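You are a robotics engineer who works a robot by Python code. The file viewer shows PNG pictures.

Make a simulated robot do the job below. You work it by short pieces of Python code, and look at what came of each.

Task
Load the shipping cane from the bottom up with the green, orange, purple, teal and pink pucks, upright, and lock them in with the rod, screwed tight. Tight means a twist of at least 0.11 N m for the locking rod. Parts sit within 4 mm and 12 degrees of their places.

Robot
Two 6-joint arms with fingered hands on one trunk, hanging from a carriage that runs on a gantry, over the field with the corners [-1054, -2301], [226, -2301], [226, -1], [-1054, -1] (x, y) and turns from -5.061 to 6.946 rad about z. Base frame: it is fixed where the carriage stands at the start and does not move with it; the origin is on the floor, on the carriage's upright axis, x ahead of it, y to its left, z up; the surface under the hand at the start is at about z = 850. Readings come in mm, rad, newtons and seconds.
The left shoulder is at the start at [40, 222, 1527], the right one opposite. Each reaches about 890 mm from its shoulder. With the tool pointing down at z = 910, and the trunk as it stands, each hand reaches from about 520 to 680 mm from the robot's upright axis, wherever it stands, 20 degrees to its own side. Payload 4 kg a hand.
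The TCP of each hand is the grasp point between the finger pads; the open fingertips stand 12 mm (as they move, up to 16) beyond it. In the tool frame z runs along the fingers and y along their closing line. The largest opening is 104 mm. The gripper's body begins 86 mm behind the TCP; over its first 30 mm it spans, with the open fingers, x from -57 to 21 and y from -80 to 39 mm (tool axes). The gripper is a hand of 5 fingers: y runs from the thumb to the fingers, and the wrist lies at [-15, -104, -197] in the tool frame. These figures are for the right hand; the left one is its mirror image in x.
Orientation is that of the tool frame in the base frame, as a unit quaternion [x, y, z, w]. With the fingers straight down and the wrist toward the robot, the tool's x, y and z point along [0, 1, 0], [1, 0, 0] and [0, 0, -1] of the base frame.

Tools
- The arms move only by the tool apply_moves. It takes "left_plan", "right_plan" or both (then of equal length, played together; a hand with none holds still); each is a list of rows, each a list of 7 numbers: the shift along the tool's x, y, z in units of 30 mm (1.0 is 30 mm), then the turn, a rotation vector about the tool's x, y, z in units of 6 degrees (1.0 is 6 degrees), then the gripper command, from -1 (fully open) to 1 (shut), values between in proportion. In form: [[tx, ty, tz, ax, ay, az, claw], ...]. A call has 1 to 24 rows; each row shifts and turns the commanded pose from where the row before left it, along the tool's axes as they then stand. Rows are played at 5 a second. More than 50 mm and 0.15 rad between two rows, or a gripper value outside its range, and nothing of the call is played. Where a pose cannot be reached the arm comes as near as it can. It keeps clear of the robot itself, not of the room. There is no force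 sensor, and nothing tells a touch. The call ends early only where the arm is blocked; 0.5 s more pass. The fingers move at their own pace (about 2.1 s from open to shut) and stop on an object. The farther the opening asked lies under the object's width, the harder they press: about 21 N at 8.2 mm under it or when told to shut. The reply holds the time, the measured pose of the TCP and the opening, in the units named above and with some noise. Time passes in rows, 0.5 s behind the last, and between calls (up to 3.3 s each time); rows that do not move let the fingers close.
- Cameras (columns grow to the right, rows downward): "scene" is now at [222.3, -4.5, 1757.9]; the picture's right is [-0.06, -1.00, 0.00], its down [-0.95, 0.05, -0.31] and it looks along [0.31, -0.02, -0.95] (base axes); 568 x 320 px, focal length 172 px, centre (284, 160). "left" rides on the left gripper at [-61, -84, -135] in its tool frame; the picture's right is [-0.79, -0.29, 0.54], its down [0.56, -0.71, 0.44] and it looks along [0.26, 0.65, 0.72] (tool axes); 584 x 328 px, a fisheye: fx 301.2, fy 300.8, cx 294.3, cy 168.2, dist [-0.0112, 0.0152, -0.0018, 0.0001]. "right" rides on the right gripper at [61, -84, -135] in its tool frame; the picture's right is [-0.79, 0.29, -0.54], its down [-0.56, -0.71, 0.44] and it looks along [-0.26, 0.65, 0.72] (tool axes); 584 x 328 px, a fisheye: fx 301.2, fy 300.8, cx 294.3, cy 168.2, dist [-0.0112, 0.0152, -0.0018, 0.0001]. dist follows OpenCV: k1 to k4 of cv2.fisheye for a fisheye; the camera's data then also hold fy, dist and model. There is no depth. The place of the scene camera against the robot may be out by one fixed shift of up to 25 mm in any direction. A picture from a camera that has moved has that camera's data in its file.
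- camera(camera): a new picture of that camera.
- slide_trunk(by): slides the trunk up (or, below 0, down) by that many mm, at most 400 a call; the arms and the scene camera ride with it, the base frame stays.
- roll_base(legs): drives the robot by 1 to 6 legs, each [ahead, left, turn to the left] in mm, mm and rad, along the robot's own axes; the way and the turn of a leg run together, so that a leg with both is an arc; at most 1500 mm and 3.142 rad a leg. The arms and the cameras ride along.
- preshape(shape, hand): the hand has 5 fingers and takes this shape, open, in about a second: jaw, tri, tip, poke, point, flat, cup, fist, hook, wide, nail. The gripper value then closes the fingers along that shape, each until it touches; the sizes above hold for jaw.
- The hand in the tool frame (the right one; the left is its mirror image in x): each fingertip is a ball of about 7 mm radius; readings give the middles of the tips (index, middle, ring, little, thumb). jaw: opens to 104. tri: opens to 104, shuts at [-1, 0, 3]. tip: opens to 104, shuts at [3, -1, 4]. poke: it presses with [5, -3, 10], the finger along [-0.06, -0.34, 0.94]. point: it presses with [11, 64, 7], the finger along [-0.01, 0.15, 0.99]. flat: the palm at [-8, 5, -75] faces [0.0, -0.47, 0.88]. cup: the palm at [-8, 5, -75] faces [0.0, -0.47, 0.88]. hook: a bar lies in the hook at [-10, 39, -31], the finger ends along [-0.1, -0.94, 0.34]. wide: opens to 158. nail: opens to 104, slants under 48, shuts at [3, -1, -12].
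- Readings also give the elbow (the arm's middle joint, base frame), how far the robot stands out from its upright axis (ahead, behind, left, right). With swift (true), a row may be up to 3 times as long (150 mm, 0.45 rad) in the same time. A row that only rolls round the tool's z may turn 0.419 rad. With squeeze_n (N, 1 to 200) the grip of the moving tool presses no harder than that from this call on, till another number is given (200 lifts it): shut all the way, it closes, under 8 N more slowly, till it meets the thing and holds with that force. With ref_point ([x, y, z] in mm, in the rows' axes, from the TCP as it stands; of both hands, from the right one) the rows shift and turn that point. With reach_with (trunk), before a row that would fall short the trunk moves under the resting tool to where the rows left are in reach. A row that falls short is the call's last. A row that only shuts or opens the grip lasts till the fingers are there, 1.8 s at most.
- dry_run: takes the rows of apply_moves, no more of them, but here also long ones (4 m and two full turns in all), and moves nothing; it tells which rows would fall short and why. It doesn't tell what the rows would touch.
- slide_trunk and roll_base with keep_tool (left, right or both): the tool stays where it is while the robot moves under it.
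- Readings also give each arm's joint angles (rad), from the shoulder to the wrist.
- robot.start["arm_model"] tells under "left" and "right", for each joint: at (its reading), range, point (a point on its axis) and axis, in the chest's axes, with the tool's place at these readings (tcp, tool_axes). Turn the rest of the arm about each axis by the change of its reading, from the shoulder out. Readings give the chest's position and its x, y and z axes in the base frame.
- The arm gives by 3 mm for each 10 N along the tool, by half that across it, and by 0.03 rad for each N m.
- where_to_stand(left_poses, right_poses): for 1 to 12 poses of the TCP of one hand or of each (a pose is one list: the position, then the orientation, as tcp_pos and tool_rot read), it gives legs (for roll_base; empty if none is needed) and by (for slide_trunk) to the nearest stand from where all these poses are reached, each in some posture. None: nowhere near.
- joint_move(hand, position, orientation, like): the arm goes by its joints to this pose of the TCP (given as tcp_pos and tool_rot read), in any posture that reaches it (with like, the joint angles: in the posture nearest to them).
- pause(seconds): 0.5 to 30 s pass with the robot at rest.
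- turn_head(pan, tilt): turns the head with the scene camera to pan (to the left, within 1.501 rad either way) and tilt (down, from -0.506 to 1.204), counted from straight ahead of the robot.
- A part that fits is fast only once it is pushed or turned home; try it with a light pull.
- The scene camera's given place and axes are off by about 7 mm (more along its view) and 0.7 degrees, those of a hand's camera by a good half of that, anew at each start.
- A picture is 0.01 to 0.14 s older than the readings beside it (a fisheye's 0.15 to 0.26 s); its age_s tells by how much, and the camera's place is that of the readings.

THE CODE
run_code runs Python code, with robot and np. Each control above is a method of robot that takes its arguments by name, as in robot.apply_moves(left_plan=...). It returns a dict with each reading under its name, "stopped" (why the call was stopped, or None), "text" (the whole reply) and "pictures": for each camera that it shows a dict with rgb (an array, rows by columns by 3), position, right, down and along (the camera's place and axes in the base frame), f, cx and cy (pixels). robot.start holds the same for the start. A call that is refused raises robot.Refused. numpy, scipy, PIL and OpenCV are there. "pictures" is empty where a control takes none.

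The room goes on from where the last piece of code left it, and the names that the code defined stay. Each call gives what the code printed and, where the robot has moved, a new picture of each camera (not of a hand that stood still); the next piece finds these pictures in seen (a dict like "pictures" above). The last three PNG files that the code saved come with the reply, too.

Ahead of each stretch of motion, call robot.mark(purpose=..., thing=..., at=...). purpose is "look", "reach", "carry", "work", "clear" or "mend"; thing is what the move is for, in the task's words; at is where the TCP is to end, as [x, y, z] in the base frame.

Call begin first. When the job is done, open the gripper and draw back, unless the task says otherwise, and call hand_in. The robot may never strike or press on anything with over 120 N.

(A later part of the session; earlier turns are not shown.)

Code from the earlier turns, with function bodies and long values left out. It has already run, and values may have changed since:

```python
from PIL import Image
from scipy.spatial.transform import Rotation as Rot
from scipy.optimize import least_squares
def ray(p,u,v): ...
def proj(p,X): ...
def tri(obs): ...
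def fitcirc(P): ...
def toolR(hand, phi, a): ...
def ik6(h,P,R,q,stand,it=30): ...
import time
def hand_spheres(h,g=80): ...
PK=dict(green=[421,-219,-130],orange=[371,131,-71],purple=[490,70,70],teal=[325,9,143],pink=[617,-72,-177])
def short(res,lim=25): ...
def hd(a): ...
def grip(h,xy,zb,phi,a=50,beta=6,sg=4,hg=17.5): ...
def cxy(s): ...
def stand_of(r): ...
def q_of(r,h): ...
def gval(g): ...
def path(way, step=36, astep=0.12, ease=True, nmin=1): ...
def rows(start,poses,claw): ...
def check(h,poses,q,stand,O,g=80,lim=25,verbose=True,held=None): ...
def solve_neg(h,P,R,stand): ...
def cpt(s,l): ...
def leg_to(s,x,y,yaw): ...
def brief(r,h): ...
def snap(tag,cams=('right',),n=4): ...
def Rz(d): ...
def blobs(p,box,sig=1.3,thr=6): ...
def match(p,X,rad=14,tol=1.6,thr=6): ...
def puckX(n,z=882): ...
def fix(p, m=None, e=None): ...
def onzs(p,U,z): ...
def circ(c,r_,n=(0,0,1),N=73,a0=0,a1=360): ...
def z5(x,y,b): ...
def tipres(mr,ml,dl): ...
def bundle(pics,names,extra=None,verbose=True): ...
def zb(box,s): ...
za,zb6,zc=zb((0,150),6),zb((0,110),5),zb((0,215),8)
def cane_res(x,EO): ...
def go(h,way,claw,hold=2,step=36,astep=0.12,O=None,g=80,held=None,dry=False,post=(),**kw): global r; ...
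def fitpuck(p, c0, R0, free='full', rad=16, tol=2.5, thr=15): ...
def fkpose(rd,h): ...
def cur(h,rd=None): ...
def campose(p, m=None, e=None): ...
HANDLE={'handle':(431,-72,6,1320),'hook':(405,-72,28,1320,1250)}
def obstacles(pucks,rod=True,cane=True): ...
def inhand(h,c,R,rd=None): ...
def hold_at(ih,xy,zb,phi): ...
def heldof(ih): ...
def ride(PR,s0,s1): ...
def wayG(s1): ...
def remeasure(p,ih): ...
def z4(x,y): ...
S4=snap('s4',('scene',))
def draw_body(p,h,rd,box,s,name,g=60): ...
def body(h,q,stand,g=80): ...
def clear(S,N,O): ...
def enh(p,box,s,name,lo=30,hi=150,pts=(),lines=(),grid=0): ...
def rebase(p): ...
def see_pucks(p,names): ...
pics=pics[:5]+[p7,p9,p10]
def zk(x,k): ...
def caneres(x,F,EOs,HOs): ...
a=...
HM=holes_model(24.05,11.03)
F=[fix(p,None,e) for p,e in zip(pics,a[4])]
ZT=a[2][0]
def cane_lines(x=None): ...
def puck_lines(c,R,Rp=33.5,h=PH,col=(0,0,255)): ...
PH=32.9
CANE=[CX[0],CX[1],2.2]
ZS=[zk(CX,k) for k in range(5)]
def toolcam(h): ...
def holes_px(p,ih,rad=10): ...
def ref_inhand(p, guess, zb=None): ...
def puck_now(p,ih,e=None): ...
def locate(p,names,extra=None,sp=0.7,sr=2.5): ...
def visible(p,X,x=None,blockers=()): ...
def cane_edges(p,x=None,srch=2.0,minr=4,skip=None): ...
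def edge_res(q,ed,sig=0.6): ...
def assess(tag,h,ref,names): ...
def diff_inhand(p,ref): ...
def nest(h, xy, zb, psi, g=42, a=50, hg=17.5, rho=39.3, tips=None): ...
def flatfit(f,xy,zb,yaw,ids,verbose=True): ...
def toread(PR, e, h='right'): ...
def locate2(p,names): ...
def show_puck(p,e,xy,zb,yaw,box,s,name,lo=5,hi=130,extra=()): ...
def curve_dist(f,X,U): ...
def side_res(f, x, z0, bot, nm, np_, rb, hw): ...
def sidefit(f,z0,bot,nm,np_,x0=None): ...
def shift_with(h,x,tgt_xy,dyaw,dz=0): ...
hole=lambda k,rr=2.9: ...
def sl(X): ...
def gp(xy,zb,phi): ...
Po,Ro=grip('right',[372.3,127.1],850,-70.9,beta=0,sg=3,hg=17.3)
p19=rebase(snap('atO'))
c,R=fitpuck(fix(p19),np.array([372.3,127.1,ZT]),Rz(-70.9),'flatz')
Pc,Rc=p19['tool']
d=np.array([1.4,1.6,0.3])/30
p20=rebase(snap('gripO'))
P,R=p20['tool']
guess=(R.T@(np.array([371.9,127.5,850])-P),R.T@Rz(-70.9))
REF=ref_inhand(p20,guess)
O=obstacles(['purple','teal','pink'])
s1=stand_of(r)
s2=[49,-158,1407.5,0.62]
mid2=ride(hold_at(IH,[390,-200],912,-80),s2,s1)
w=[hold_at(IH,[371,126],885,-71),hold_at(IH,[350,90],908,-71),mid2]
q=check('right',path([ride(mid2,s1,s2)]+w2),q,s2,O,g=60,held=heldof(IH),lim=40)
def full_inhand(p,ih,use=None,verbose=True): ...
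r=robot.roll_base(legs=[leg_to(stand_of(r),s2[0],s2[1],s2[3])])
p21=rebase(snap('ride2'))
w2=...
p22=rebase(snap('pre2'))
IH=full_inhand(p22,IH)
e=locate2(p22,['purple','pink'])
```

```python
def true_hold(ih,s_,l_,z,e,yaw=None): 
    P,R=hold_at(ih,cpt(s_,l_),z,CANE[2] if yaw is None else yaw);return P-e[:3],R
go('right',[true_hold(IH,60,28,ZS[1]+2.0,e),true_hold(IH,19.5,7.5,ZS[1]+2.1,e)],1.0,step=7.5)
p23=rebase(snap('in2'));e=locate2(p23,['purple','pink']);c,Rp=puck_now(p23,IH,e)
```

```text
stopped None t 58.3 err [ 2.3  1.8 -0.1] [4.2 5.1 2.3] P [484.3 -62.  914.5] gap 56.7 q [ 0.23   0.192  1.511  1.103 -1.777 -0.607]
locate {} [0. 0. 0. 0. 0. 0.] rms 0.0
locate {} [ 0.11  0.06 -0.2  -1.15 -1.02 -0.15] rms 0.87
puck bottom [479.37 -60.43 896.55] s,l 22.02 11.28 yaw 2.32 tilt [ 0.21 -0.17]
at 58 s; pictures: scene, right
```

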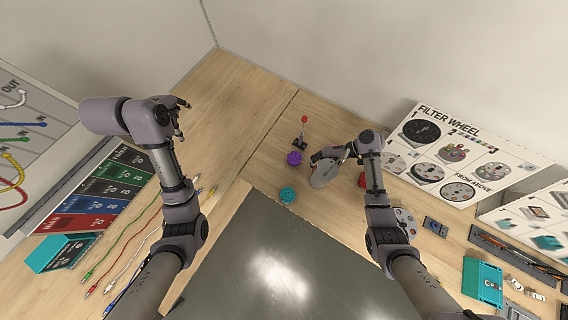

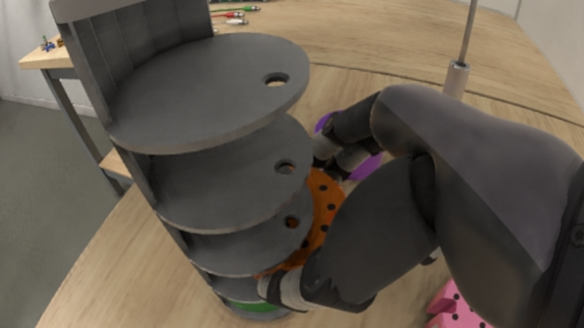

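```python
def locate3(p,names,e0,sp=0.9,sr=2.5,verbose=True,srch=(4,2.5,1.5)):
    obs={}
    for n in names:
        U=proj(fix(p,None,e0),[PK[n][0],PK[n][1],ZT])[0]
        if -10<U[0]<594 and -10<U[1]<345:
            m=match(fix(p,None,e0),puckX(n,ZT),rad=5,tol=0.8,thr=10)
            if len(m)>=5: obs[n]=m
    e=np.array(e0,float)
    for sr_ in srch:
        ed=cane_edges(fix(p,None,e),srch=sr_)
        def f(e):
            q=fix(p,None,e);res=[(e[:3]-e0[:3])/sp,e[3:]/sr]
            for n,ms in obs.items():
                d=(proj(q,puckX(n,ZT)[[i for i,u in ms]])-np.array([u for i,u in ms])).ravel()/0.25;res.append(d/(1+(d/1.5)**2)**0.25)
            if ed: res.append(edge_res(q,ed))
            return np.concatenate(res)
        s=least_squares(f,e);e=s.x
    if verbose: print('locate',{k:len(v) for k,v in obs.items()},len(ed),e.round(2),'rms',np.sqrt(np.mean(s.fun**2)).round(2))
    return e
e=locate3(p23,[],np.array([-0.1,-2.1,-0.5,0,0,0]));c,Rp=puck_now(p23,IH,e)
enh(fix(p23,None,e),(40,0,380,328),3,'a.png',lo=20,hi=180,lines=cane_lines());
```

```text
locate {} 57 [-1.41 -0.99 -0.95 -1.08 -0.68  0.18] rms 0.47
puck bottom [477.76 -61.48 895.82] s,l 20.37 10.3 yaw 2.34 tilt [ 0.23 -0.17]
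at 58 s; pictures: a.png
```

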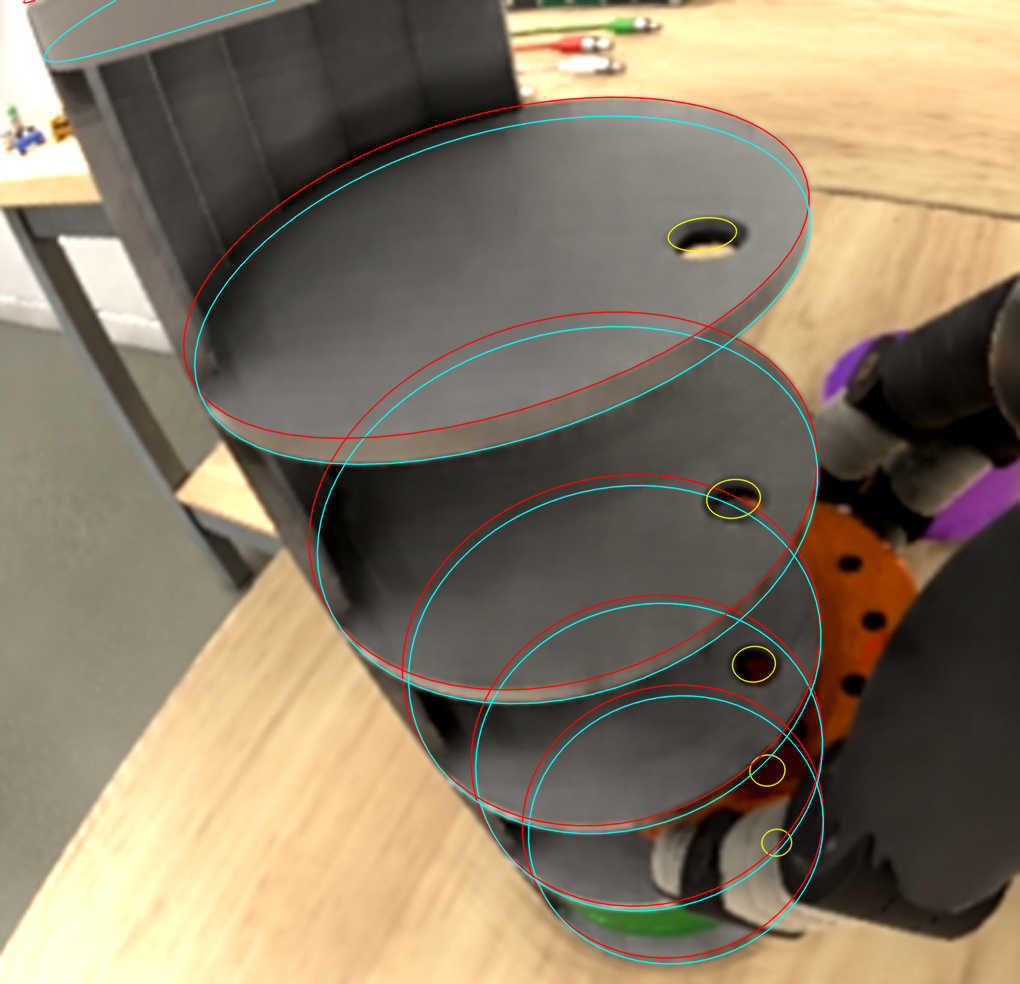

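```python
def nest(h,xy,zb,psi,g=42,a=50,hg=17.5,ri=38.3,rt=40.3,tips=None):
    R=toolR(h,psi,a);sx=1 if h=='right' else -1
    ti,tt=(np.array([8.2*sx,g/2+7.0,3.8]),np.array([0,-g/2-8.2,3])) if tips is None else (np.array(tips[0]),np.array(tips[4]))
    A_,B_=R@ti,R@tt;d=(A_-B_)[:2];D=np.linalg.norm(d);n=np.array([-d[1],d[0]])/D
    if n@hd(psi)[:2]>0: n=-n
    u=(rt**2-ri**2+D*D)/(2*D);c=B_[:2]+d/D*u+n*np.sqrt(rt**2-u*u)
    return np.r_[np.array(xy)-c,zb+hg-B_[2]],R
def set_and_back(h,c,k,psi,e,drop,a=50):
    global r
    P,R=cur(h)
    r=robot.apply_moves(**{h+'_plan':rows((P,R),[(P-[0,0,drop],R)],1.0)+[[0,0,0,0,0,0,gval(76)]]});brief(r,h)
    Pn,Rn=nest(h,c[:2],ZS[k],psi,a=a);Pn=Pn+hd(psi)*4-e[:3]
    robot.mark(purpose='work',thing=THING,at=[float(v) for v in nest(h,CANE[:2],ZS[k],psi,a=a)[0]])
    go(h,[(Pn,Rn)],gval(76),step=12,astep=0.08,post=[gval(42)],hold=1)
THING='orange puck';psi=CANE[2]+12
set_and_back('right',c,1,psi,e,1.4)
p24=rebase(snap('back2'));print(r['right_fingertips']);e=locate3(p24,['purple','pink'],e)
pk=flatfit(fix(p24,None,e),c[:2],ZS[1],2.2,[0,1,10])
show_puck(p24,e,pk[:2],ZS[1],pk[2],(180,140,320,300),6,'a.png',hi=170)
```

```text
None t 60.0 right [484.4, -63.6, 913.9] [-0.028, 0.945, -0.006, -0.325] gap 78.3 q [0.23, 0.192, 0.0, 1.508, 1.103, -1.775, -0.611] stand [  49.8   -156.7   1406.9      0.622]
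stopped None t 62.6 err [-0.3 -0.1  1.7] [-3.9 -4.7 -2.1] P [513.2 -49.4 916.7] gap 41.7 q [ 0.459  0.138  1.182  1.012 -1.916 -0.806]
[[8.2, 27.4, 4.5], [-9.6, 27.5, 3.8], [-26.2, -7.2, -54.7], [-42.1, -10.5, -60.4], [0.0, -28.6, 2.7]]
locate {} 64 [-0.72 -1.52 -0.83 -3.9   1.09  0.2 ] rms 0.71
puck [477.76 -62.15   2.71] s,l 20.35 9.62 rms 0.1
at 63 s; pictures: scene, right, a.png
```

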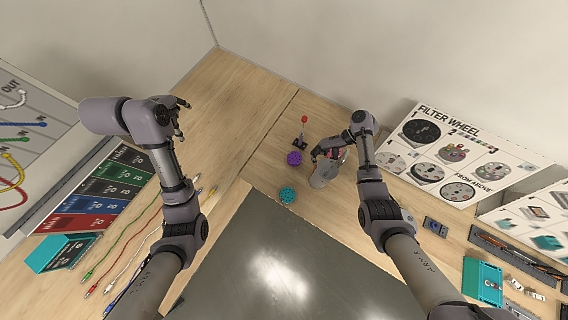

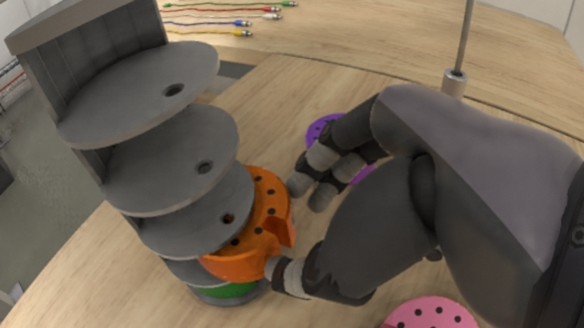

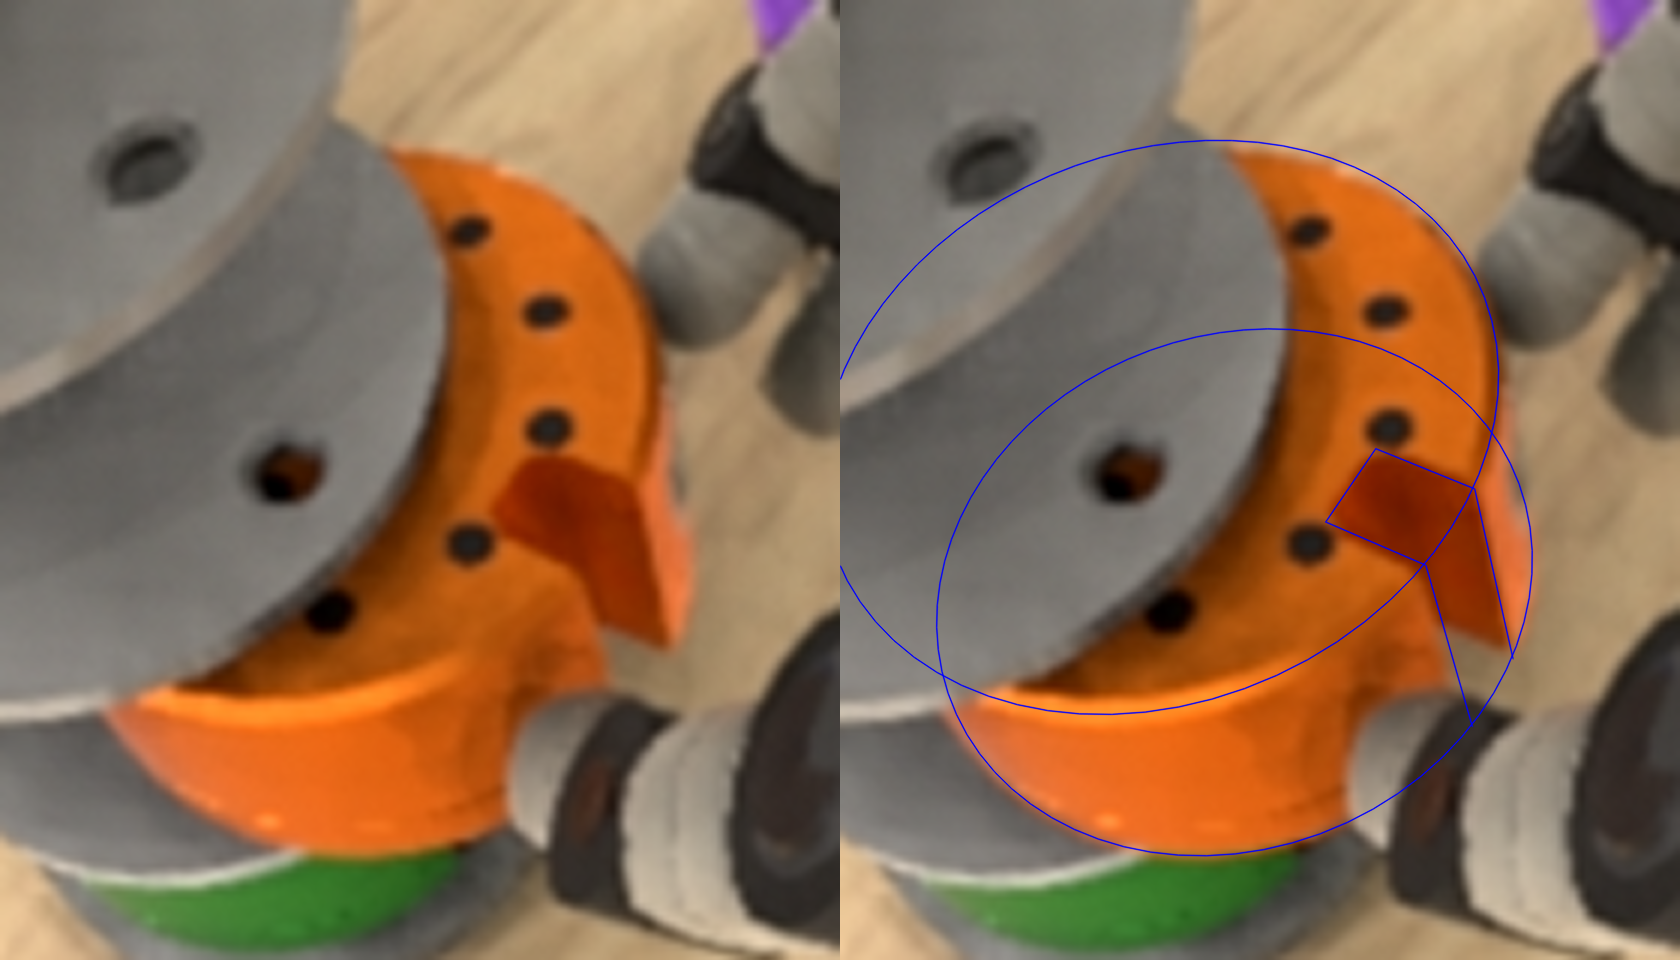

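```python
def side_res(f,x,z0,bot,nm,np_,rb,hw,re=33.0):
    T=lambda X:np.array(X)@Rz(x[2]).T+[x[0],x[1],z0];zz=np.linspace(-10,45,56)
    res=[curve_dist(f,T(circ([0,0,0.7],rb,N=721)),bot)]
    for U,sg in ((nm,-1),(np_,1)):
        if len(U): res.append(curve_dist(f,T(np.c_[0*zz+re,0*zz+sg*hw,zz]),U))
    return np.concatenate(res)
Z=zb((180,140),6)
s=least_squares(lambda y:side_res(fix(p24,None,e),pk,ZS[1],Z([(108,718),(160,778),(250,838),(350,857),(450,846),(693,560)]),Z([(585,600),(606,670)]),Z([(640,505),(668,635)]),*y),[33.5,4.5,32.5]);print(s.x,s.fun.round(1))
RB,HW,RE=s.x
def sidefit(f,z0,bot,nm,np_,x0=None):
    s=least_squares(lambda x:side_res(f,x,z0,bot,nm,np_,RB,HW,RE),x0 or [*CANE[:2],CANE[2]]);d=s.x[:2]-CANE[:2]
    sl=np.array([d@hd(CANE[2])[:2],d@hd(CANE[2]+90)[:2]])
    print('puck s,l',sl.round(2),'yaw rel',round(s.x[2]-CANE[2],2),'notch off the hole, sideways',round(sl[1]+27.6*np.radians(s.x[2]-CANE[2]),2),'res',s.fun.round(1));return s.x
tips=r['right_fingertips']
n0=toread(nest('right',pk[:2],ZS[1],psi),e);n1=toread(nest('right',cpt(0.5,0.0),ZS[1],psi),e)
print(cur('right')[0],n0[0],n1[0])
go('right',[n0,n1],gval(42),step=5)
p25=rebase(snap('push2'));print(r['right_fingertips']);e=locate3(p25,['purple','pink'],e)
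show_puck(p25,e,cpt(0,0),ZS[1],CANE[2],(190,160,310,300),7,'a.png',extra=[hole(1)])
```

```text
[33.626  5.075 32.734] [-1.   0.4  0.1  0.1 -0.1  0.3  0.  -0.  -0.1  0.1]
[513.207 -49.443 916.704] [508.941 -50.453 914.919] [489.474 -60.831 914.919]
stopped None t 64.5 err [-0.8 -1.7 -0.8] [ 1.6  1.1 -3.4] P [488.7 -62.5 914.1] gap 43.0 q [ 0.358  0.147  1.325  1.049 -1.929 -0.757]
[[8.2, 27.4, 4.5], [-9.6, 27.5, 3.8], [-26.2, -7.2, -54.7], [-42.1, -10.5, -60.4], [0.4, -30.3, 3.0]]
locate {} 62 [-0.93 -0.62 -0.3  -1.71 -2.48 -0.51] rms 0.52
at 65 s; pictures: scene, right, a.png
```

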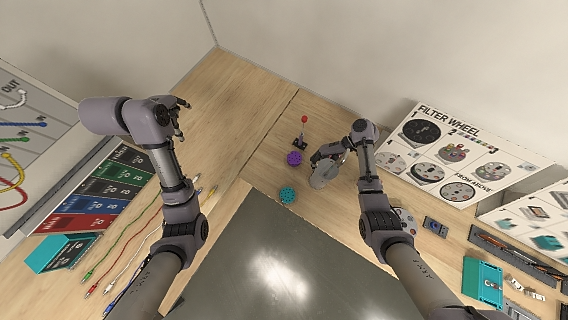

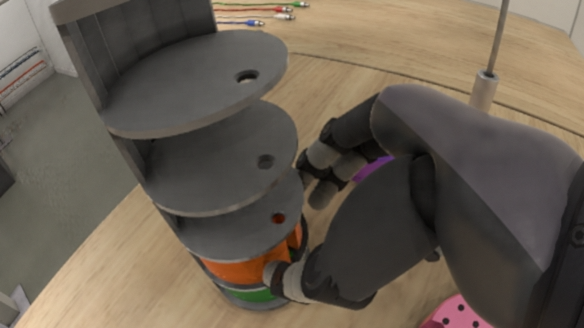

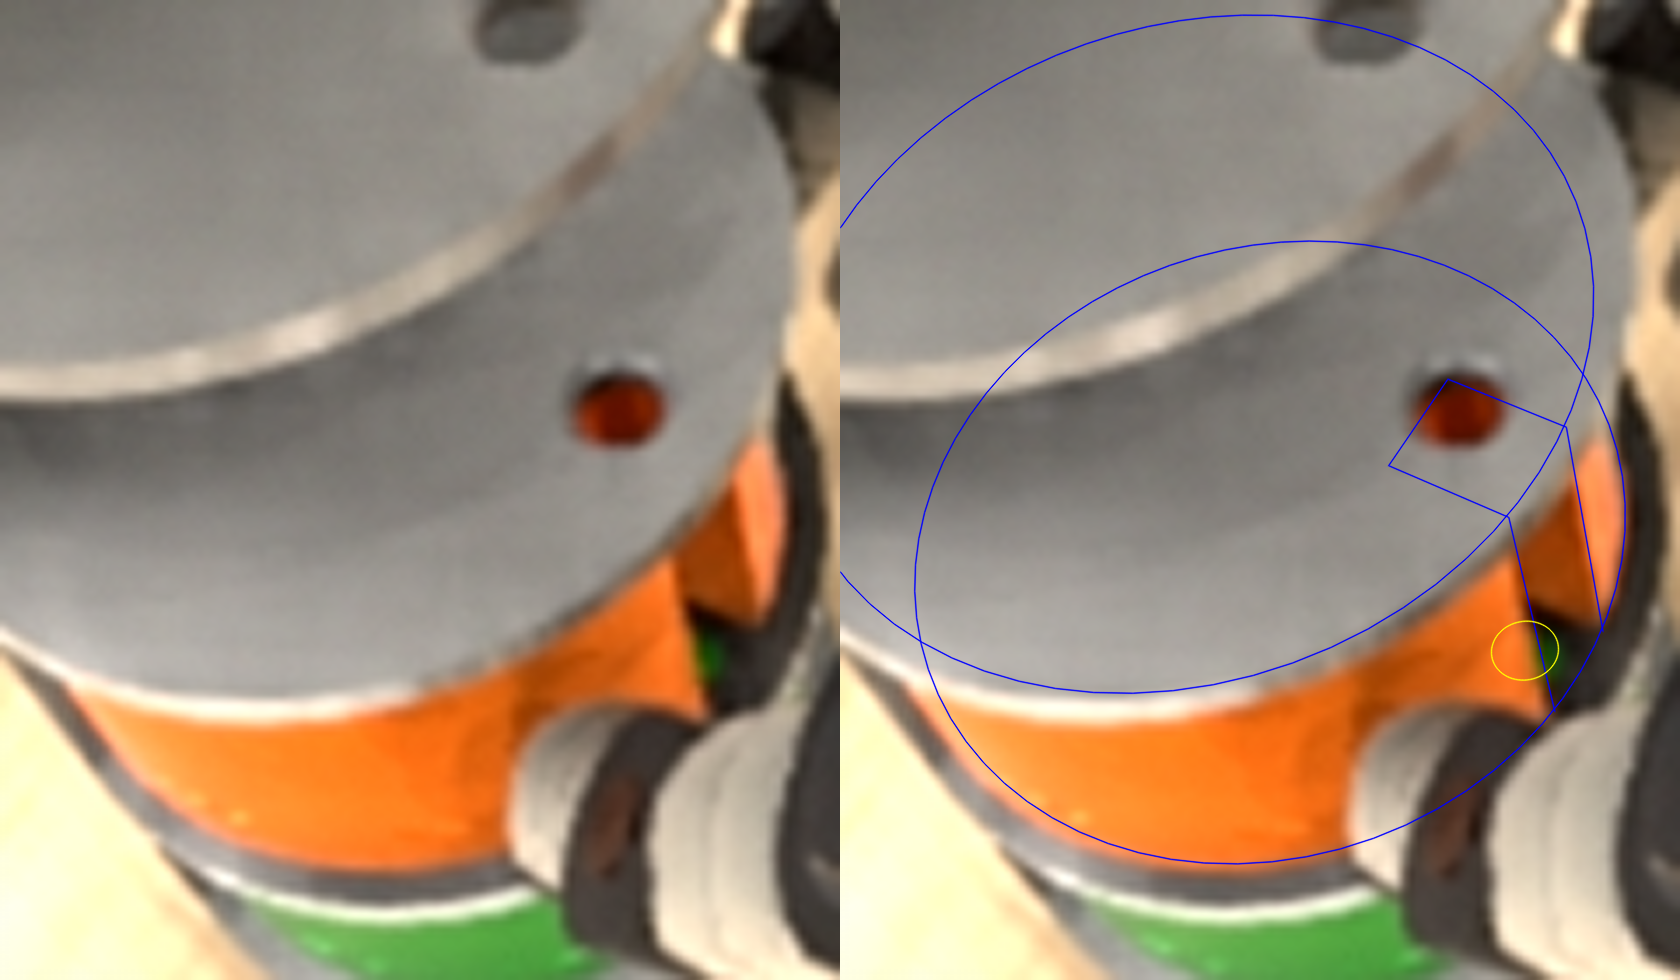

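```python
Z=zb((190,160),7);f=fix(p25,None,e)
x=sidefit(f,ZS[1],Z([(68,690),(130,778),(220,843),(300,866),(390,872),(490,858),(786,510),(778,580)]),Z([(677,575),(706,700)]),Z([(735,485),(756,610)]))
print('far wall foot',sl(onzs(f,Z([(695,600),(750,622)]),ZS[1]+0.2)))
ORANGE=x.copy()
# rod and stand
FLs=fix(pics[1],None,a[4][1])
enh(FLs,(490,125,560,235),9,'a.png',lo=0,hi=220)
e22=locate3(p22,['purple','pink'],np.array([-0.1,-2.1,-0.3,0,0,0]))
enh(fix(p22,None,e22),(375,0,425,100),10,'b.png',lo=0,hi=240)
enh(fix(p20),(410,0,500,120),9,'c.png',lo=0,hi=240);
```

```text
puck s,l [-0.35 -1.21] yaw rel 3.37 notch off the hole, sideways 0.41 res [-1.3 -0.4 -0.3  0.3  0.6  0.4 -1.1 -0.7 -0.2 -0.   0.1  0.3]
far wall foot [[26.27  4.66]
 [31.66  4.81]]
locate {'purple': 13, 'pink': 7} 70 [-0.22 -2.18 -0.35  0.82 -0.94  1.8 ] rms 0.5
at 65 s; pictures: a.png, b.png, c.png
```

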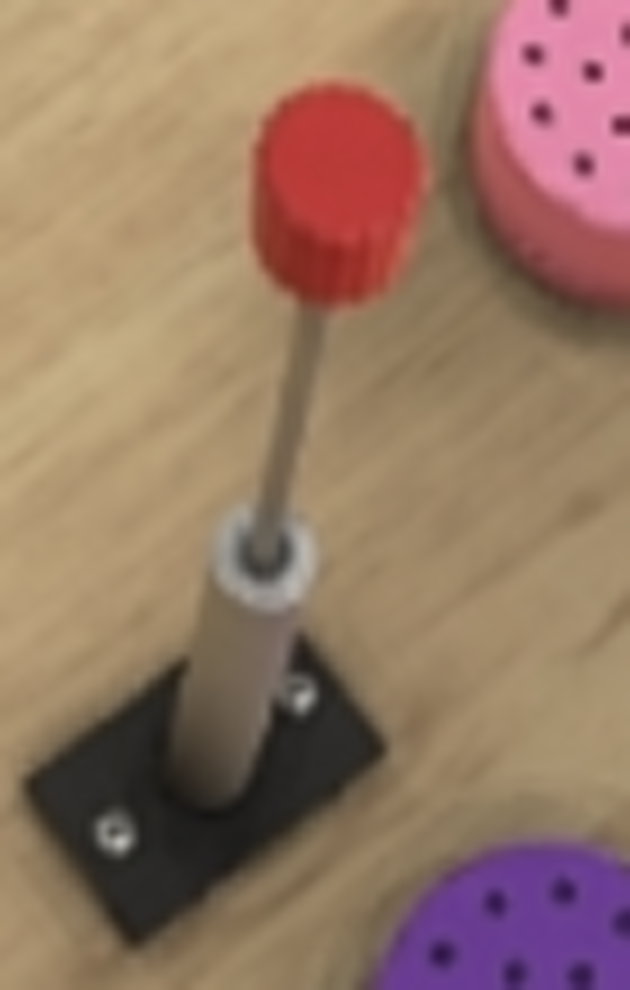

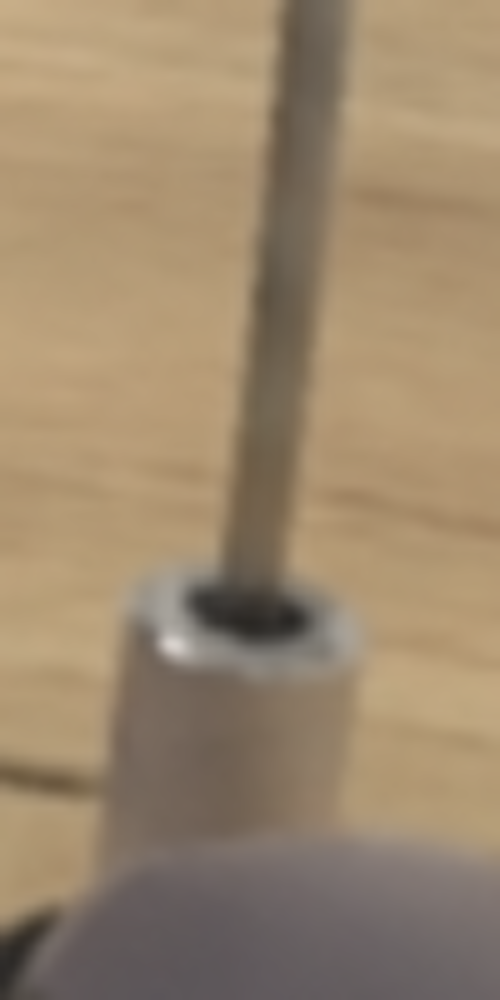

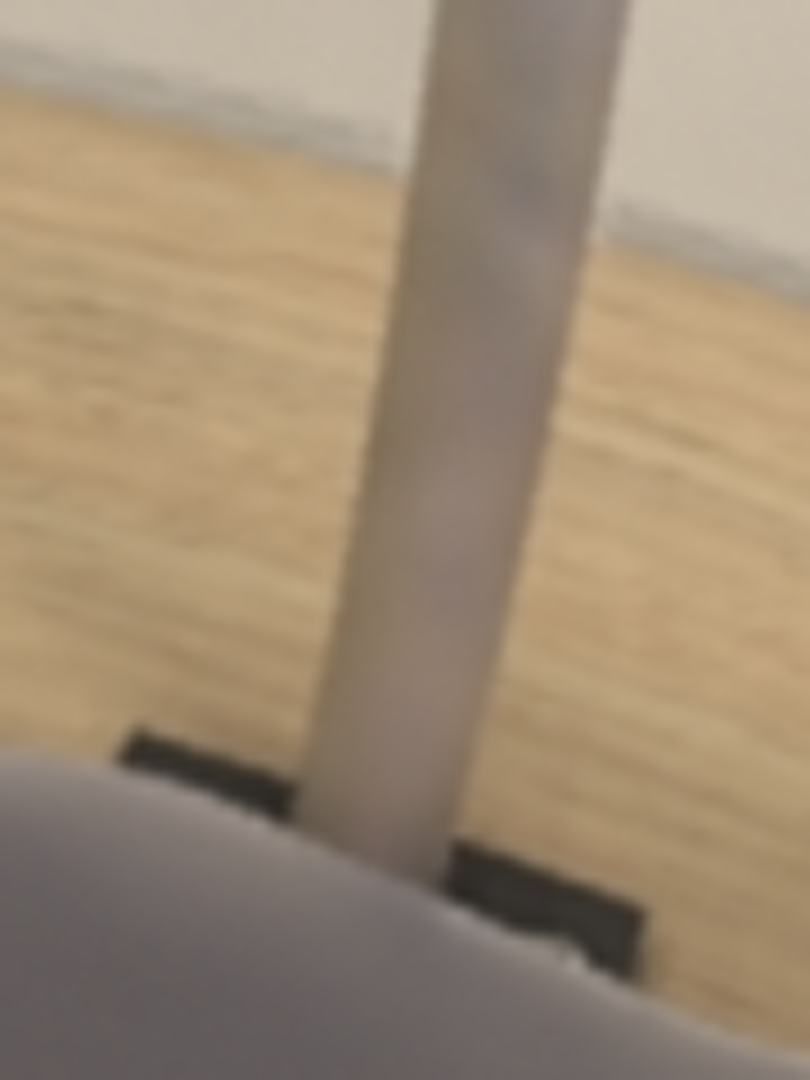

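```python
Za,Zb,Zc=zb((490,125),9),zb((375,0),10),zb((410,0),9);f22=fix(p22,None,e22)
T_,res=tri([(FLs,*Za([(265,557)])[0]),(f22,*Zb([(247,617)])[0])]);print('tube top',T_,res)
print('tube foot',onzs(FLs,Za([(205,763)]),856))
d=np.linalg.norm(T_-f22['position']);print('tube dia',23.2/301*d,'rod dia',6.6/301*d)
dL=ray(FLs,*Za([(340,160)])[0]);t=((T_[:2]-FLs['position'][:2])@dL[:2])/(dL[:2]@dL[:2]);K=FLs['position']+t*dL;print('knob top',K)
print(fitcirc(onzs(FLs,Za([(258,150),(290,98),(340,82),(400,110),(425,170),(405,220),(350,238),(285,215)]),K[2])))
for z in (1075,1080,1085): print(z,fitcirc(onzs(FLs,Za([(252,240),(280,288),(330,308),(385,290)]),z)))
ROD=np.array([T_[0],T_[1],K[2]])
def obstacles(pucks,rod=True,cane=True):
    O={n:(PK[n][0],PK[n][1],33.5,882.5) for n in pucks}
    if cane: O['cane']=(CANE[0],CANE[1],38,1054)
    O.update(HANDLE)
    O['tube']=(ROD[0],ROD[1],9,T_[2]);O['plate']=(ROD[0],ROD[1],34,857)
    if rod: O['rod']=(ROD[0],ROD[1],4,ROD[2]);O['knob']=(ROD[0],ROD[1],13,ROD[2],ROD[2]-22)
    O['tray']=(598,-250,52,874);O['wheel']=(478,-440,72,900)
    return O
O=obstacles(['purple','teal','pink'])
for a_,b_ in ((50,0),(50,6),(50,12),(58,8)):
  P,R=grip('left',PK['purple'],850,PK['purple'][2],a=a_,beta=b_,sg=3,hg=17);s=[130,-160,1500,-0.4];q,m=solve_neg('left',P,R,s);print('pick',a_,b_,round(m,2),short(clear(*body('left',q,s,80),O),15))
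  for k in (2,3):
    for sl_ in ((20,-7),(70,-25)):
        P,R=grip('left',cpt(*sl_),ZS[k]+2,CANE[2],a=a_,beta=b_,sg=3,hg=17);q,m=solve_neg('left',P,R,s)
        print('  ',k,sl_,round(m,2),short(clear(*body('left',q,s,60),O),15) if q is not None else None)
```

```text
tube top [570.418  84.42  959.446] [array([-0.102, -0.124]), array([-0.313,  0.018])]
tube foot [[570.977  84.51  856.   ]]
tube dia 17.506946584923483 rod dia 4.980424459504094
knob top [ 571.518   85.246 1080.207]
(array([571.319,  85.046]), np.float64(10.663623222467557))
1075 (array([567.209,  90.42 ]), np.float64(10.188111676198755))
1080 (array([565.519,  92.68 ]), np.float64(10.021285546932992))
1085 (array([563.83,  94.94]), np.float64(9.854459417594013))
pick 50 0 0.42 {'table': (3.2, 'middle'), 'purple': (3.9, 'index'), 'tube': (9.7, 'middle'), 'plate': (1.8, 'middle'), 'rod': (14.7, 'middle')}
   2 (20, -7) 0.22 {'cane': (-6.8, 'thumb')}
   2 (70, -25) 0.2 {}
   3 (20, -7) 0.2 {'cane': (-6.8, 'thumb')}
   3 (70, -25) 0.15 {}
pick 50 6 0.31 {'table': (3.2, 'middle'), 'purple': (3.9, 'index'), 'tube': (12.9, 'middle'), 'plate': (-0.8, 'middle')}
   2 (20, -7) 0.32 {'cane': (-8.9, 'thumb'), 'rod': (7.0, 'housing'), 'knob': (-1.5, 'housing')}
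   2 (70, -25) 0.28 {}
   3 (20, -7) 0.31 {'cane': (-8.9, 'thumb')}
   3 (70, -25) 0.25 {}
pick 50 12 0.2 {'table': (3.2, 'middle'), 'purple': (3.9, 'index'), 'plate': (-2.4, 'middle')}
   2 (20, -7) 0.43 {'cane': (-11.1, 'thumb'), 'rod': (-10.0, 'housing'), 'knob': (-17.7, 'housing')}
   2 (70, -25) 0.38 {}
   3 (20, -7) 0.42 {'cane': (-11.1, 'thumb'), 'knob': (9.6, 'housing')}
   3 (70, -25) 0.35 {}
pick 58 8 0.18 {'table': (4.3, 'middle'), 'purple': (2.8, 'ring'), 'tube': (14.1, 'middle'), 'plate': (-1.2, 'middle')}
   2 (20, -7) 0.43 {'cane': (-9.7, 'thumb'), 'rod': (5.5, 'housing'), 'knob': (-0.8, 'housing')}
   2 (70, -25) 0.38 {}
   3 (20, -7) 0.41 {'cane': (-9.7, 'thumb')}
   3 (70, -25) 0.34 {}
at 65 s; pictures: none, as the robot has not moved
```

```python
print('handle dia', np.linalg.norm(np.diff(onzs(F[2],zc([(118,712),(125,815)]),1056)[:,:2],axis=0)), onzs(F[2],zc([(120,770)]),1054))
HANDLE={'handle':(431.5,-73,5,1325),'hook':(405,-73,28,1325,1250)}
KN=np.r_[cpt(27.8,0),1066.]
def knobpose(h,K,phi,a):
    R=toolR(h,phi,a);return np.array(K)-R@np.array([-1.0*(1 if h=='right' else -1),0,3.5]),R
Oh=dict(HANDLE)
for a_ in (90,80,70,60):
    ok=[]
    for phi in range(-180,180,5):
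        P,R=knobpose('right',KN,phi,a_);S,N=hand_spheres('right',34);S=np.c_[S[:,:3]@R.T+P,S[:,3]];c=clear(S,N,Oh);m=min(c['handle'][0],c['hook'][0])
        if m>5: ok.append(phi)
    print(a_,len(ok)*5,ok[0],ok[-1],[b for x_,b in zip(ok,ok[1:]) if b-x_>5])
def yaw_range(h,s,a_,phi0,K=KN,O=Oh,stepd=10):
    q0,m=solve_neg(h,*knobpose(h,K,phi0,a_),s)
    if q0 is None or m<0.05: return (0,0)
    out=[]
    for sg in (-1,1):
        q=q0;last=None
        for k in range(0,16):
            phi=phi0+sg*k*stepd;q,er,m=ik6(h,*knobpose(h,K,phi,a_),q,np.array(s,float),it=8)
            if er>1 or min(m,-q[4]-0.15)<0.05: break
            S,N=body(h,q,s,34);c=clear(S,N,O)
            if min(c['handle'][0],c['hook'][0])<5: break
            last=phi
        if last is None: return (0,0)
        out.append(last)
    return tuple(out)
t0=time.time();RES={}
for h,yaws,ys in (('right',(0.3,0.6,0.9,1.2),(-80,-200,-320)),('left',(-0.2,-0.5,-0.8),(-5,-100))):
  for a_ in (90,65):
    res=[]
    for xx in (20,120,220):
      for y in ys:
        for z in (1520,1620):
          for yaw in yaws:
            s=[xx,y,z,yaw];res.append((s,yaw_range(h,s,a_,2)))
    res.sort(key=lambda t:t[1][0]-t[1][1]);RES[h,a_]=res;print(h,a_,res[:5])
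print(time.time()-t0)
```

```text
handle dia 8.331748151348648 [[ 431.734  -71.263 1054.   ]]
90 110 -50 55 []
80 140 -70 65 []
70 150 -70 75 []
60 180 -90 85 []
right 90 [([20, -200, 1620, 1.2], (-38, 52)), ([20, -320, 1520, 1.2], (-38, 52)), ([20, -320, 1620, 1.2], (-38, 52)), ([120, -80, 1620, 1.2], (-38, 52)), ([120, -200, 1620, 1.2], (-38, 52))]
right 65 [([20, -200, 1620, 1.2], (-78, 72)), ([20, -320, 1620, 1.2], (-78, 72)), ([120, -200, 1620, 1.2], (-78, 72)), ([120, -320, 1620, 1.2], (-78, 62)), ([20, -80, 1620, 0.9], (-78, 52))]
left 90 [([20, -100, 1520, -0.8], (-48, 32)), ([20, -5, 1520, -0.8], (-48, 12)), ([20, -5, 1620, -0.5], (-48, 12)), ([20, -5, 1620, -0.8], (-48, 12)), ([20, -100, 1620, -0.5], (-48, 12))]
left 65 [([120, -100, 1620, -0.8], (-48, 82)), ([220, -100, 1620, -0.8], (-48, 82)), ([20, -5, 1620, -0.8], (-38, 82)), ([20, -100, 1620, -0.8], (-38, 82)), ([120, -5, 1620, -0.8], (-38, 82))]
5.583191633224487
at 65 s; pictures: none, as the robot has not moved
```

```python
s0=stand_of(r);O=obstacles(['purple','teal','pink'],rod=False)
KR=np.array([571.0,84.8,1069.])
def evalpose(h,PR,s,O,g=40):
    q,m=solve_neg(h,*PR,s)
    if q is None: return (-9,0)
    c=clear(*body(h,q,s,g),O);return (round(float(m),2),round(min(c['handle'][0],c['hook'][0],c['cane'][0])))
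for z in (1407,1500,1580,1620):
  for yaw in (0.62,0.9):
    s=[s0[0],s0[1],z,yaw];print(z,yaw)
    for phi in (-40,-25,-10,5):
        print('   ',phi,[evalpose('right',knobpose('right',KR+[0,0,dz],phi,68),s,O) for dz in (0,125)])
```

```text
1407 0.62
    -40 [(0.2, -32), (0.08, -35)]
    -25 [(0.28, -17), (0.03, -26)]
    -10 [(0.21, -8), (-0.02, -6)]
    5 [(0.11, 1), (-0.09, -3)]
1407 0.9
    -40 [(0.28, 10), (0.15, 25)]
    -25 [(0.36, 42), (0.22, 59)]
    -10 [(0.39, 65), (0.19, 83)]
    5 [(0.25, 64), (0.09, 72)]
1500 0.62
    -40 [(0.23, -36), (0.19, -50)]
    -25 [(0.3, -11), (0.22, -33)]
    -10 [(0.33, -3), (0.14, -13)]
    5 [(0.31, -9), (0.05, -13)]
1500 0.9
    -40 [(0.47, 3), (0.24, 13)]
    -25 [(0.54, 31), (0.32, 47)]
    -10 [(0.55, 51), (0.34, 67)]
    5 [(0.39, 49), (0.21, 66)]
1580 0.62
    -40 [(0.26, -34), (0.21, -44)]
    -25 [(0.31, -16), (0.29, -25)]
    -10 [(0.34, -12), (0.31, -15)]
    5 [(0.35, -10), (0.21, -11)]
1580 0.9
    -40 [(0.58, -5), (0.37, 4)]
    -25 [(0.65, 23), (0.45, 36)]
    -10 [(0.68, 35), (0.47, 55)]
    5 [(0.53, 32), (0.32, 53)]
1620 0.62
    -40 [(0.27, -30), (0.23, -27)]
    -25 [(0.32, -14), (0.3, -19)]
    -10 [(0.35, -10), (0.33, -10)]
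    5 [(0.33, 14), (0.3, 4)]
1620 0.9
    -40 [(0.57, -7), (0.46, 3)]
    -25 [(0.63, 21), (0.53, 34)]
    -10 [(0.66, 29), (0.54, 48)]
    5 [(0.61, 24), (0.39, 47)]
at 65 s; pictures: none, as the robot has not moved
```

```python
O=obstacles(['purple','teal','pink'],rod=True)
P,R=cur('right');AK=68
for s1 in ([100,-175,1407,0.92],[80,-190,1407,0.95],[110,-200,1407,0.98]):
    hovK=knobpose('right',KR+[0,0,42],-14,AK);pre=ride(hovK,s1,s0);print(s1,pre[0])
    w=[(P+hd(psi)*14+[0,0,2],R),(P+hd(psi)*38+[0,0,30],R),pre]
    q=check('right',path([cur('right')]+w,step=30),q_of(r,'right'),s0,O,g=46,lim=45)
    for t in np.linspace(0,1,5):
        s=np.array(s0)*(1-t)+np.array(s1)*t;S,N=body('right',q,s,46);print(short(clear(S,N,O),55),end=' ')
    print();q=check('right',path([hovK,knobpose('right',KR,-14,AK),knobpose('right',KR+[0,0,120],-14,AK)]),q,s1,obstacles([],rod=False),g=46,lim=70)
    S,N=body('left',q_of(r,'left'),s1,100);print('left',S[:,1].max(),S[:,2].min(),S[S[:,1].argmax()])
print(tri([(seen['scene'],0,0),(S4,0,0)]) if False else '')
```

```text
[100, -175, 1407, 0.92] [ 576.66   -46.791 1114.52 ]
10 rows; joint margin 0.05 err 0.0 q [ 0.32  0.31  2.1   0.85 -1.74  0.16] {'pink': (37.3, 'little', 0), 'cane': (4.0, 'index', 0)}
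{} {} {'rod': (38.6, 'index'), 'knob': (33.4, 'index')} {'rod': (26.9, 'middle'), 'knob': (22.5, 'middle')} {'rod': (32.0, 'middle'), 'knob': (26.2, 'middle')} 
6 rows; joint margin 0.12 err 0.0 q [ 0.47  0.36  2.17  0.96 -1.88  0.32] {'cane': (60.7, 'forearm', 1), 'handle': (61.6, 'forearm', 1)}
left 491.97079286103695 1111.5045680573603 [ 225.605  491.971 1123.325    7.   ]
[80, -190, 1407, 0.95] [ 603.484  -54.889 1114.52 ]
10 rows; joint margin 0.05 err 0.0 q [ 0.34  0.37  2.03  0.89 -1.69  0.16] {'pink': (37.2, 'little', 0), 'cane': (4.2, 'index', 0)}
{} {} {'rod': (46.0, 'index'), 'knob': (39.6, 'index')} {'rod': (29.3, 'index'), 'knob': (26.4, 'middle')} {'rod': (32.0, 'middle'), 'knob': (26.2, 'middle')} 
6 rows; joint margin 0.18 err 0.0 q [ 0.49  0.42  2.1   0.99 -1.83  0.31] {'handle': (64.5, 'forearm', 1)}
left 480.4382647850078 1111.5045680573603 [ 185.542  480.438 1123.325    7.   ]
[110, -200, 1407, 0.98] [ 581.694  -51.662 1114.52 ]
11 rows; joint margin 0.06 err 0.0 q [ 0.3   0.32  2.11  0.83 -1.71  0.2 ] {'pink': (37.5, 'little', 0), 'cane': (3.5, 'index', 0)}
{} {} {'rod': (41.1, 'index'), 'knob': (35.4, 'index')} {'rod': (28.3, 'index'), 'knob': (24.0, 'middle')} {'rod': (32.0, 'middle'), 'knob': (26.2, 'middle')} 
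6 rows; joint margin 0.14 err 0.0 q [ 0.46  0.37  2.18  0.93 -1.86  0.36] {'cane': (67.4, 'forearm', 1), 'handle': (68.6, 'forearm', 1)}
left 473.3023875238974 1111.5045680573603 [ 195.385  473.302 1123.325    7.   ]
at 65 s; pictures: none, as the robot has not moved
```

```python
s1=[80,-190,1407,0.95];pre=ride(knobpose('right',KR+[0,0,42],-14,AK),s1,s0)
robot.mark(purpose='clear',thing='orange puck',at=[float(v) for v in P+hd(psi)*38+[0,0,30]])
go('right',[(P+hd(psi)*14+[0,0,2],R),(P+hd(psi)*38+[0,0,30],R)],gval(46),step=16,hold=1)
p26=rebase(snap('after2'))
robot.mark(purpose='reach',thing='locking rod',at=[float(v) for v in knobpose('right',KR,-14,AK)[0]])
go('right',[pre],gval(46),hold=0)
r=robot.roll_base(legs=[leg_to(stand_of(r),s1[0],s1[1],s1[3])]);brief(r,'right');print(r['text'].split('\n')[-1])
e=locate3(p26,['purple','pink'],e)
u=proj(fix(p26,None,e),[*cpt(28,0),890])[0].astype(int);box=(u[0]-60,u[1]-40,u[0]+25,min(328,u[1]+50))
show_puck(p26,e,ORANGE[:2],ZS[1],ORANGE[2],box,10,'a.png',lo=0,hi=130,extra=[hole(0),hole(1),hole(2)])
```

```text
stopped None t 65.9 err [ 1.5  2.7 -0.8] [ 0.9 -2.   1.6] P [527.1 -50.5 943.3] gap 45.4 q [ 0.489  0.164  1.213  1.061 -1.958 -0.756]
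stopped None t 68.2 err [ 1.3 -0.8  1. ] [-1.5  2.3  2. ] P [ 604.8  -55.6 1115.5] gap 45.4 q [ 0.349  0.374  2.025  0.897 -1.689  0.159]
None t 69.7 right [572.1, 85.7, 1116.7] [0.119, 0.974, 0.023, -0.19] gap 45.4 q [0.349, 0.374, 0.0, 2.026, 0.897, -1.688, 0.159] stand [  79.6  -188.1  1405.9     0.95]
head pan, tilt: [-0.056, 1.251]
locate {} 100 [-1.56 -1.5  -2.64 -4.92 -6.06  1.09] rms 0.79
at 70 s; pictures: scene, right, left, a.png
```

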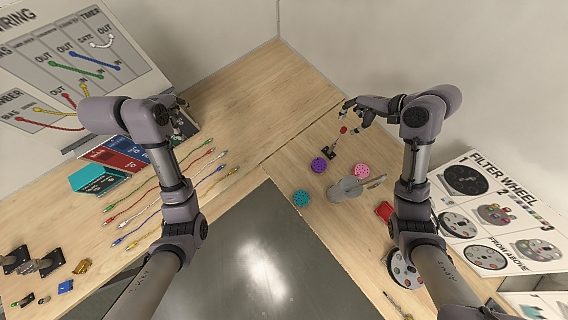

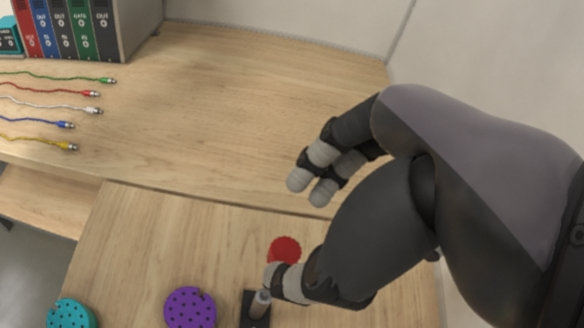

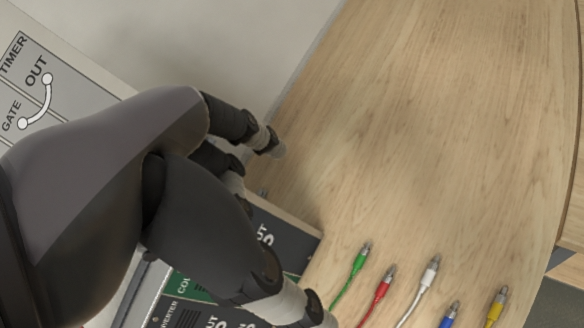

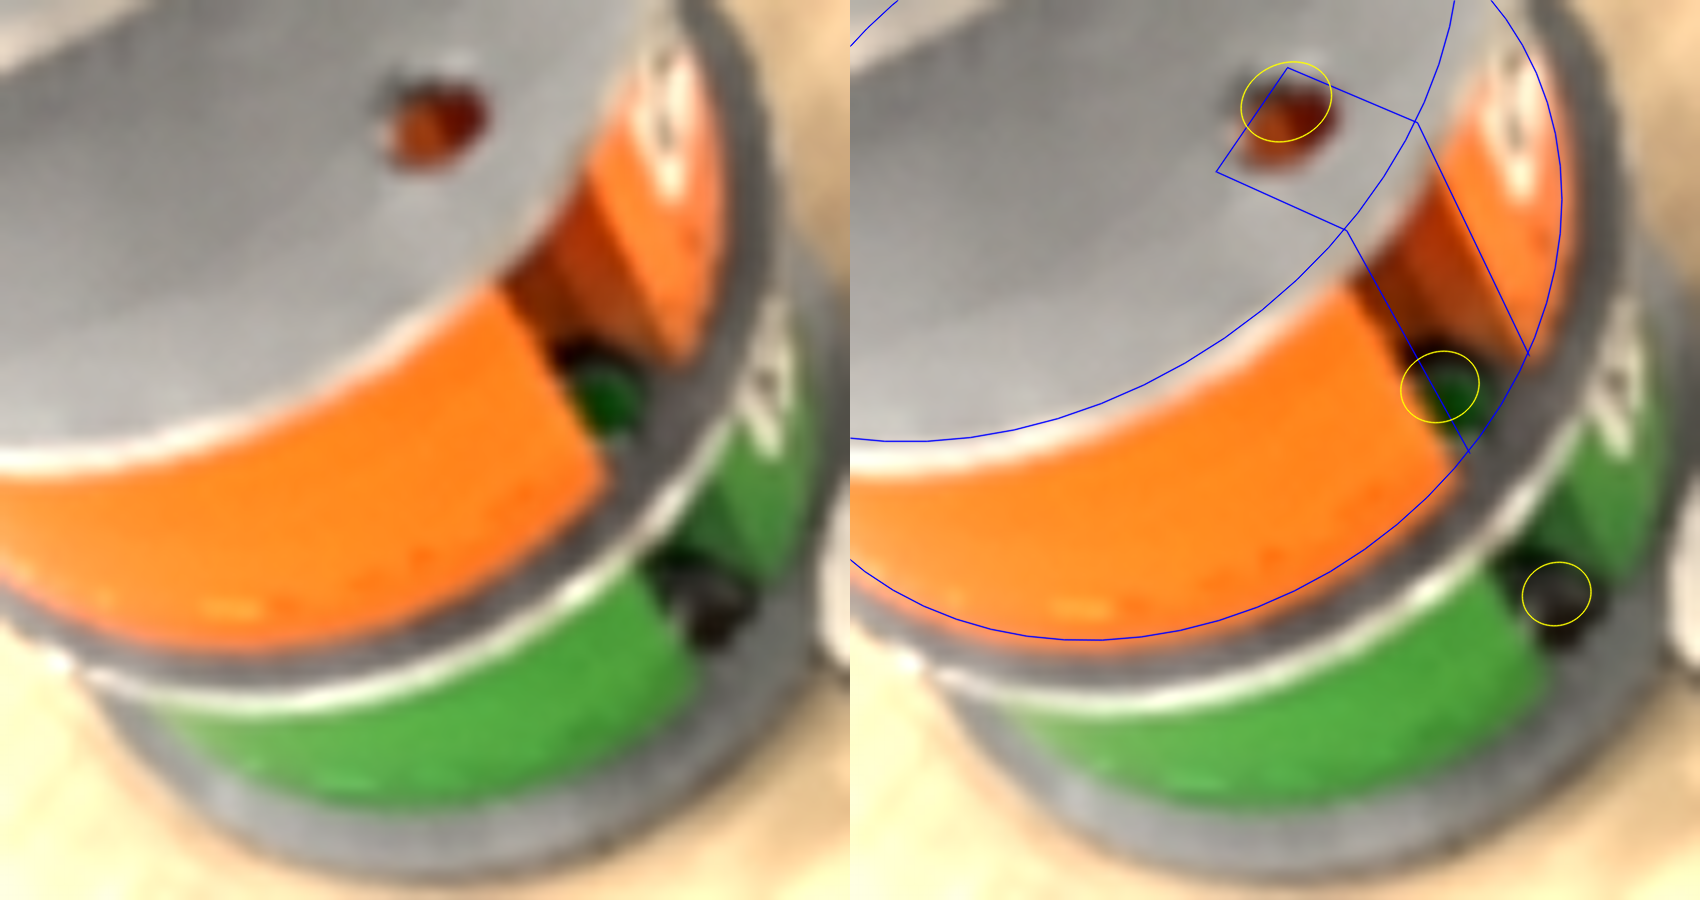

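```python
p27=rebase(snap('hovK'))
go('right',[knobpose('right',KR+[0,0,22],-14,AK)],gval(46),step=12)
p28=rebase(snap('hovK2'))
for p in (p27,p28):
    e=locate(p,['purple'],sp=1.0);f=fix(p,None,e)
    U=proj(f,[324.5,8,ZT])[0];B=blobs(f,(int(max(0,U[0]-35)),int(U[1]-35),int(U[0]+35),328),sig=1.1,thr=14);print(U,onzs(f,B[:,:2],ZT).round(1)[:,:2].tolist())
def knob_lines(K,rk=10.7,hk=22,n=(0,0,1)): 
    n=np.array(n,float);return [(circ(K,rk,n),(0,255,255)),(circ(np.array(K)-n*hk,rk,n),(0,255,255))]
A=enh(fix(p28,None,e),(235,180,335,328),7,'a.png',lo=0,hi=200);B=enh(fix(p28,None,e),(235,180,335,328),7,'a.png',lo=0,hi=200,lines=knob_lines([571.3,85,1080.2])+[(circ(T_,8.7),(255,255,0))]);Image.fromarray(np.hstack([A,B])).save('a.png')
enh(fix(p27),(35,285,115,328),12,'b.png',lo=0,hi=200);
```

```text
stopped None t 70.8 err [-0.9  0.1 -0.8] [-1.   1.6  2.4] P [ 570.4   84.9 1093.9] gap 45.4 q [ 0.309  0.363  2.009  0.878 -1.648  0.122]
locate {'purple': 14} [-0.93 -0.3  -0.21 -0.77  1.94  1.71] rms 0.43
[ 63.211 321.133] [[323.2, 31.6], [311.5, 24.9], [336.8, 31.1], [305.5, 12.8], [330.8, 19.3], [348.0, 23.3], [319.2, 13.3], [306.8, -0.7], [339.8, 9.9], [321.4, 0.6], [353.3, 10.4]]
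locate {'purple': 16} [-0.46 -0.97  0.36 -2.02  1.1   0.91] rms 0.4
[ 56.837 316.237] [[323.3, 31.1], [311.8, 24.3], [337.0, 30.5], [305.4, 12.1], [330.9, 18.7], [348.0, 22.7], [319.5, 12.9], [307.0, -1.3], [340.1, 9.7], [321.4, 0.1], [353.2, 10.2], [334.2, -2.6]]
at 71 s; pictures: scene, right, a.png, b.png
```

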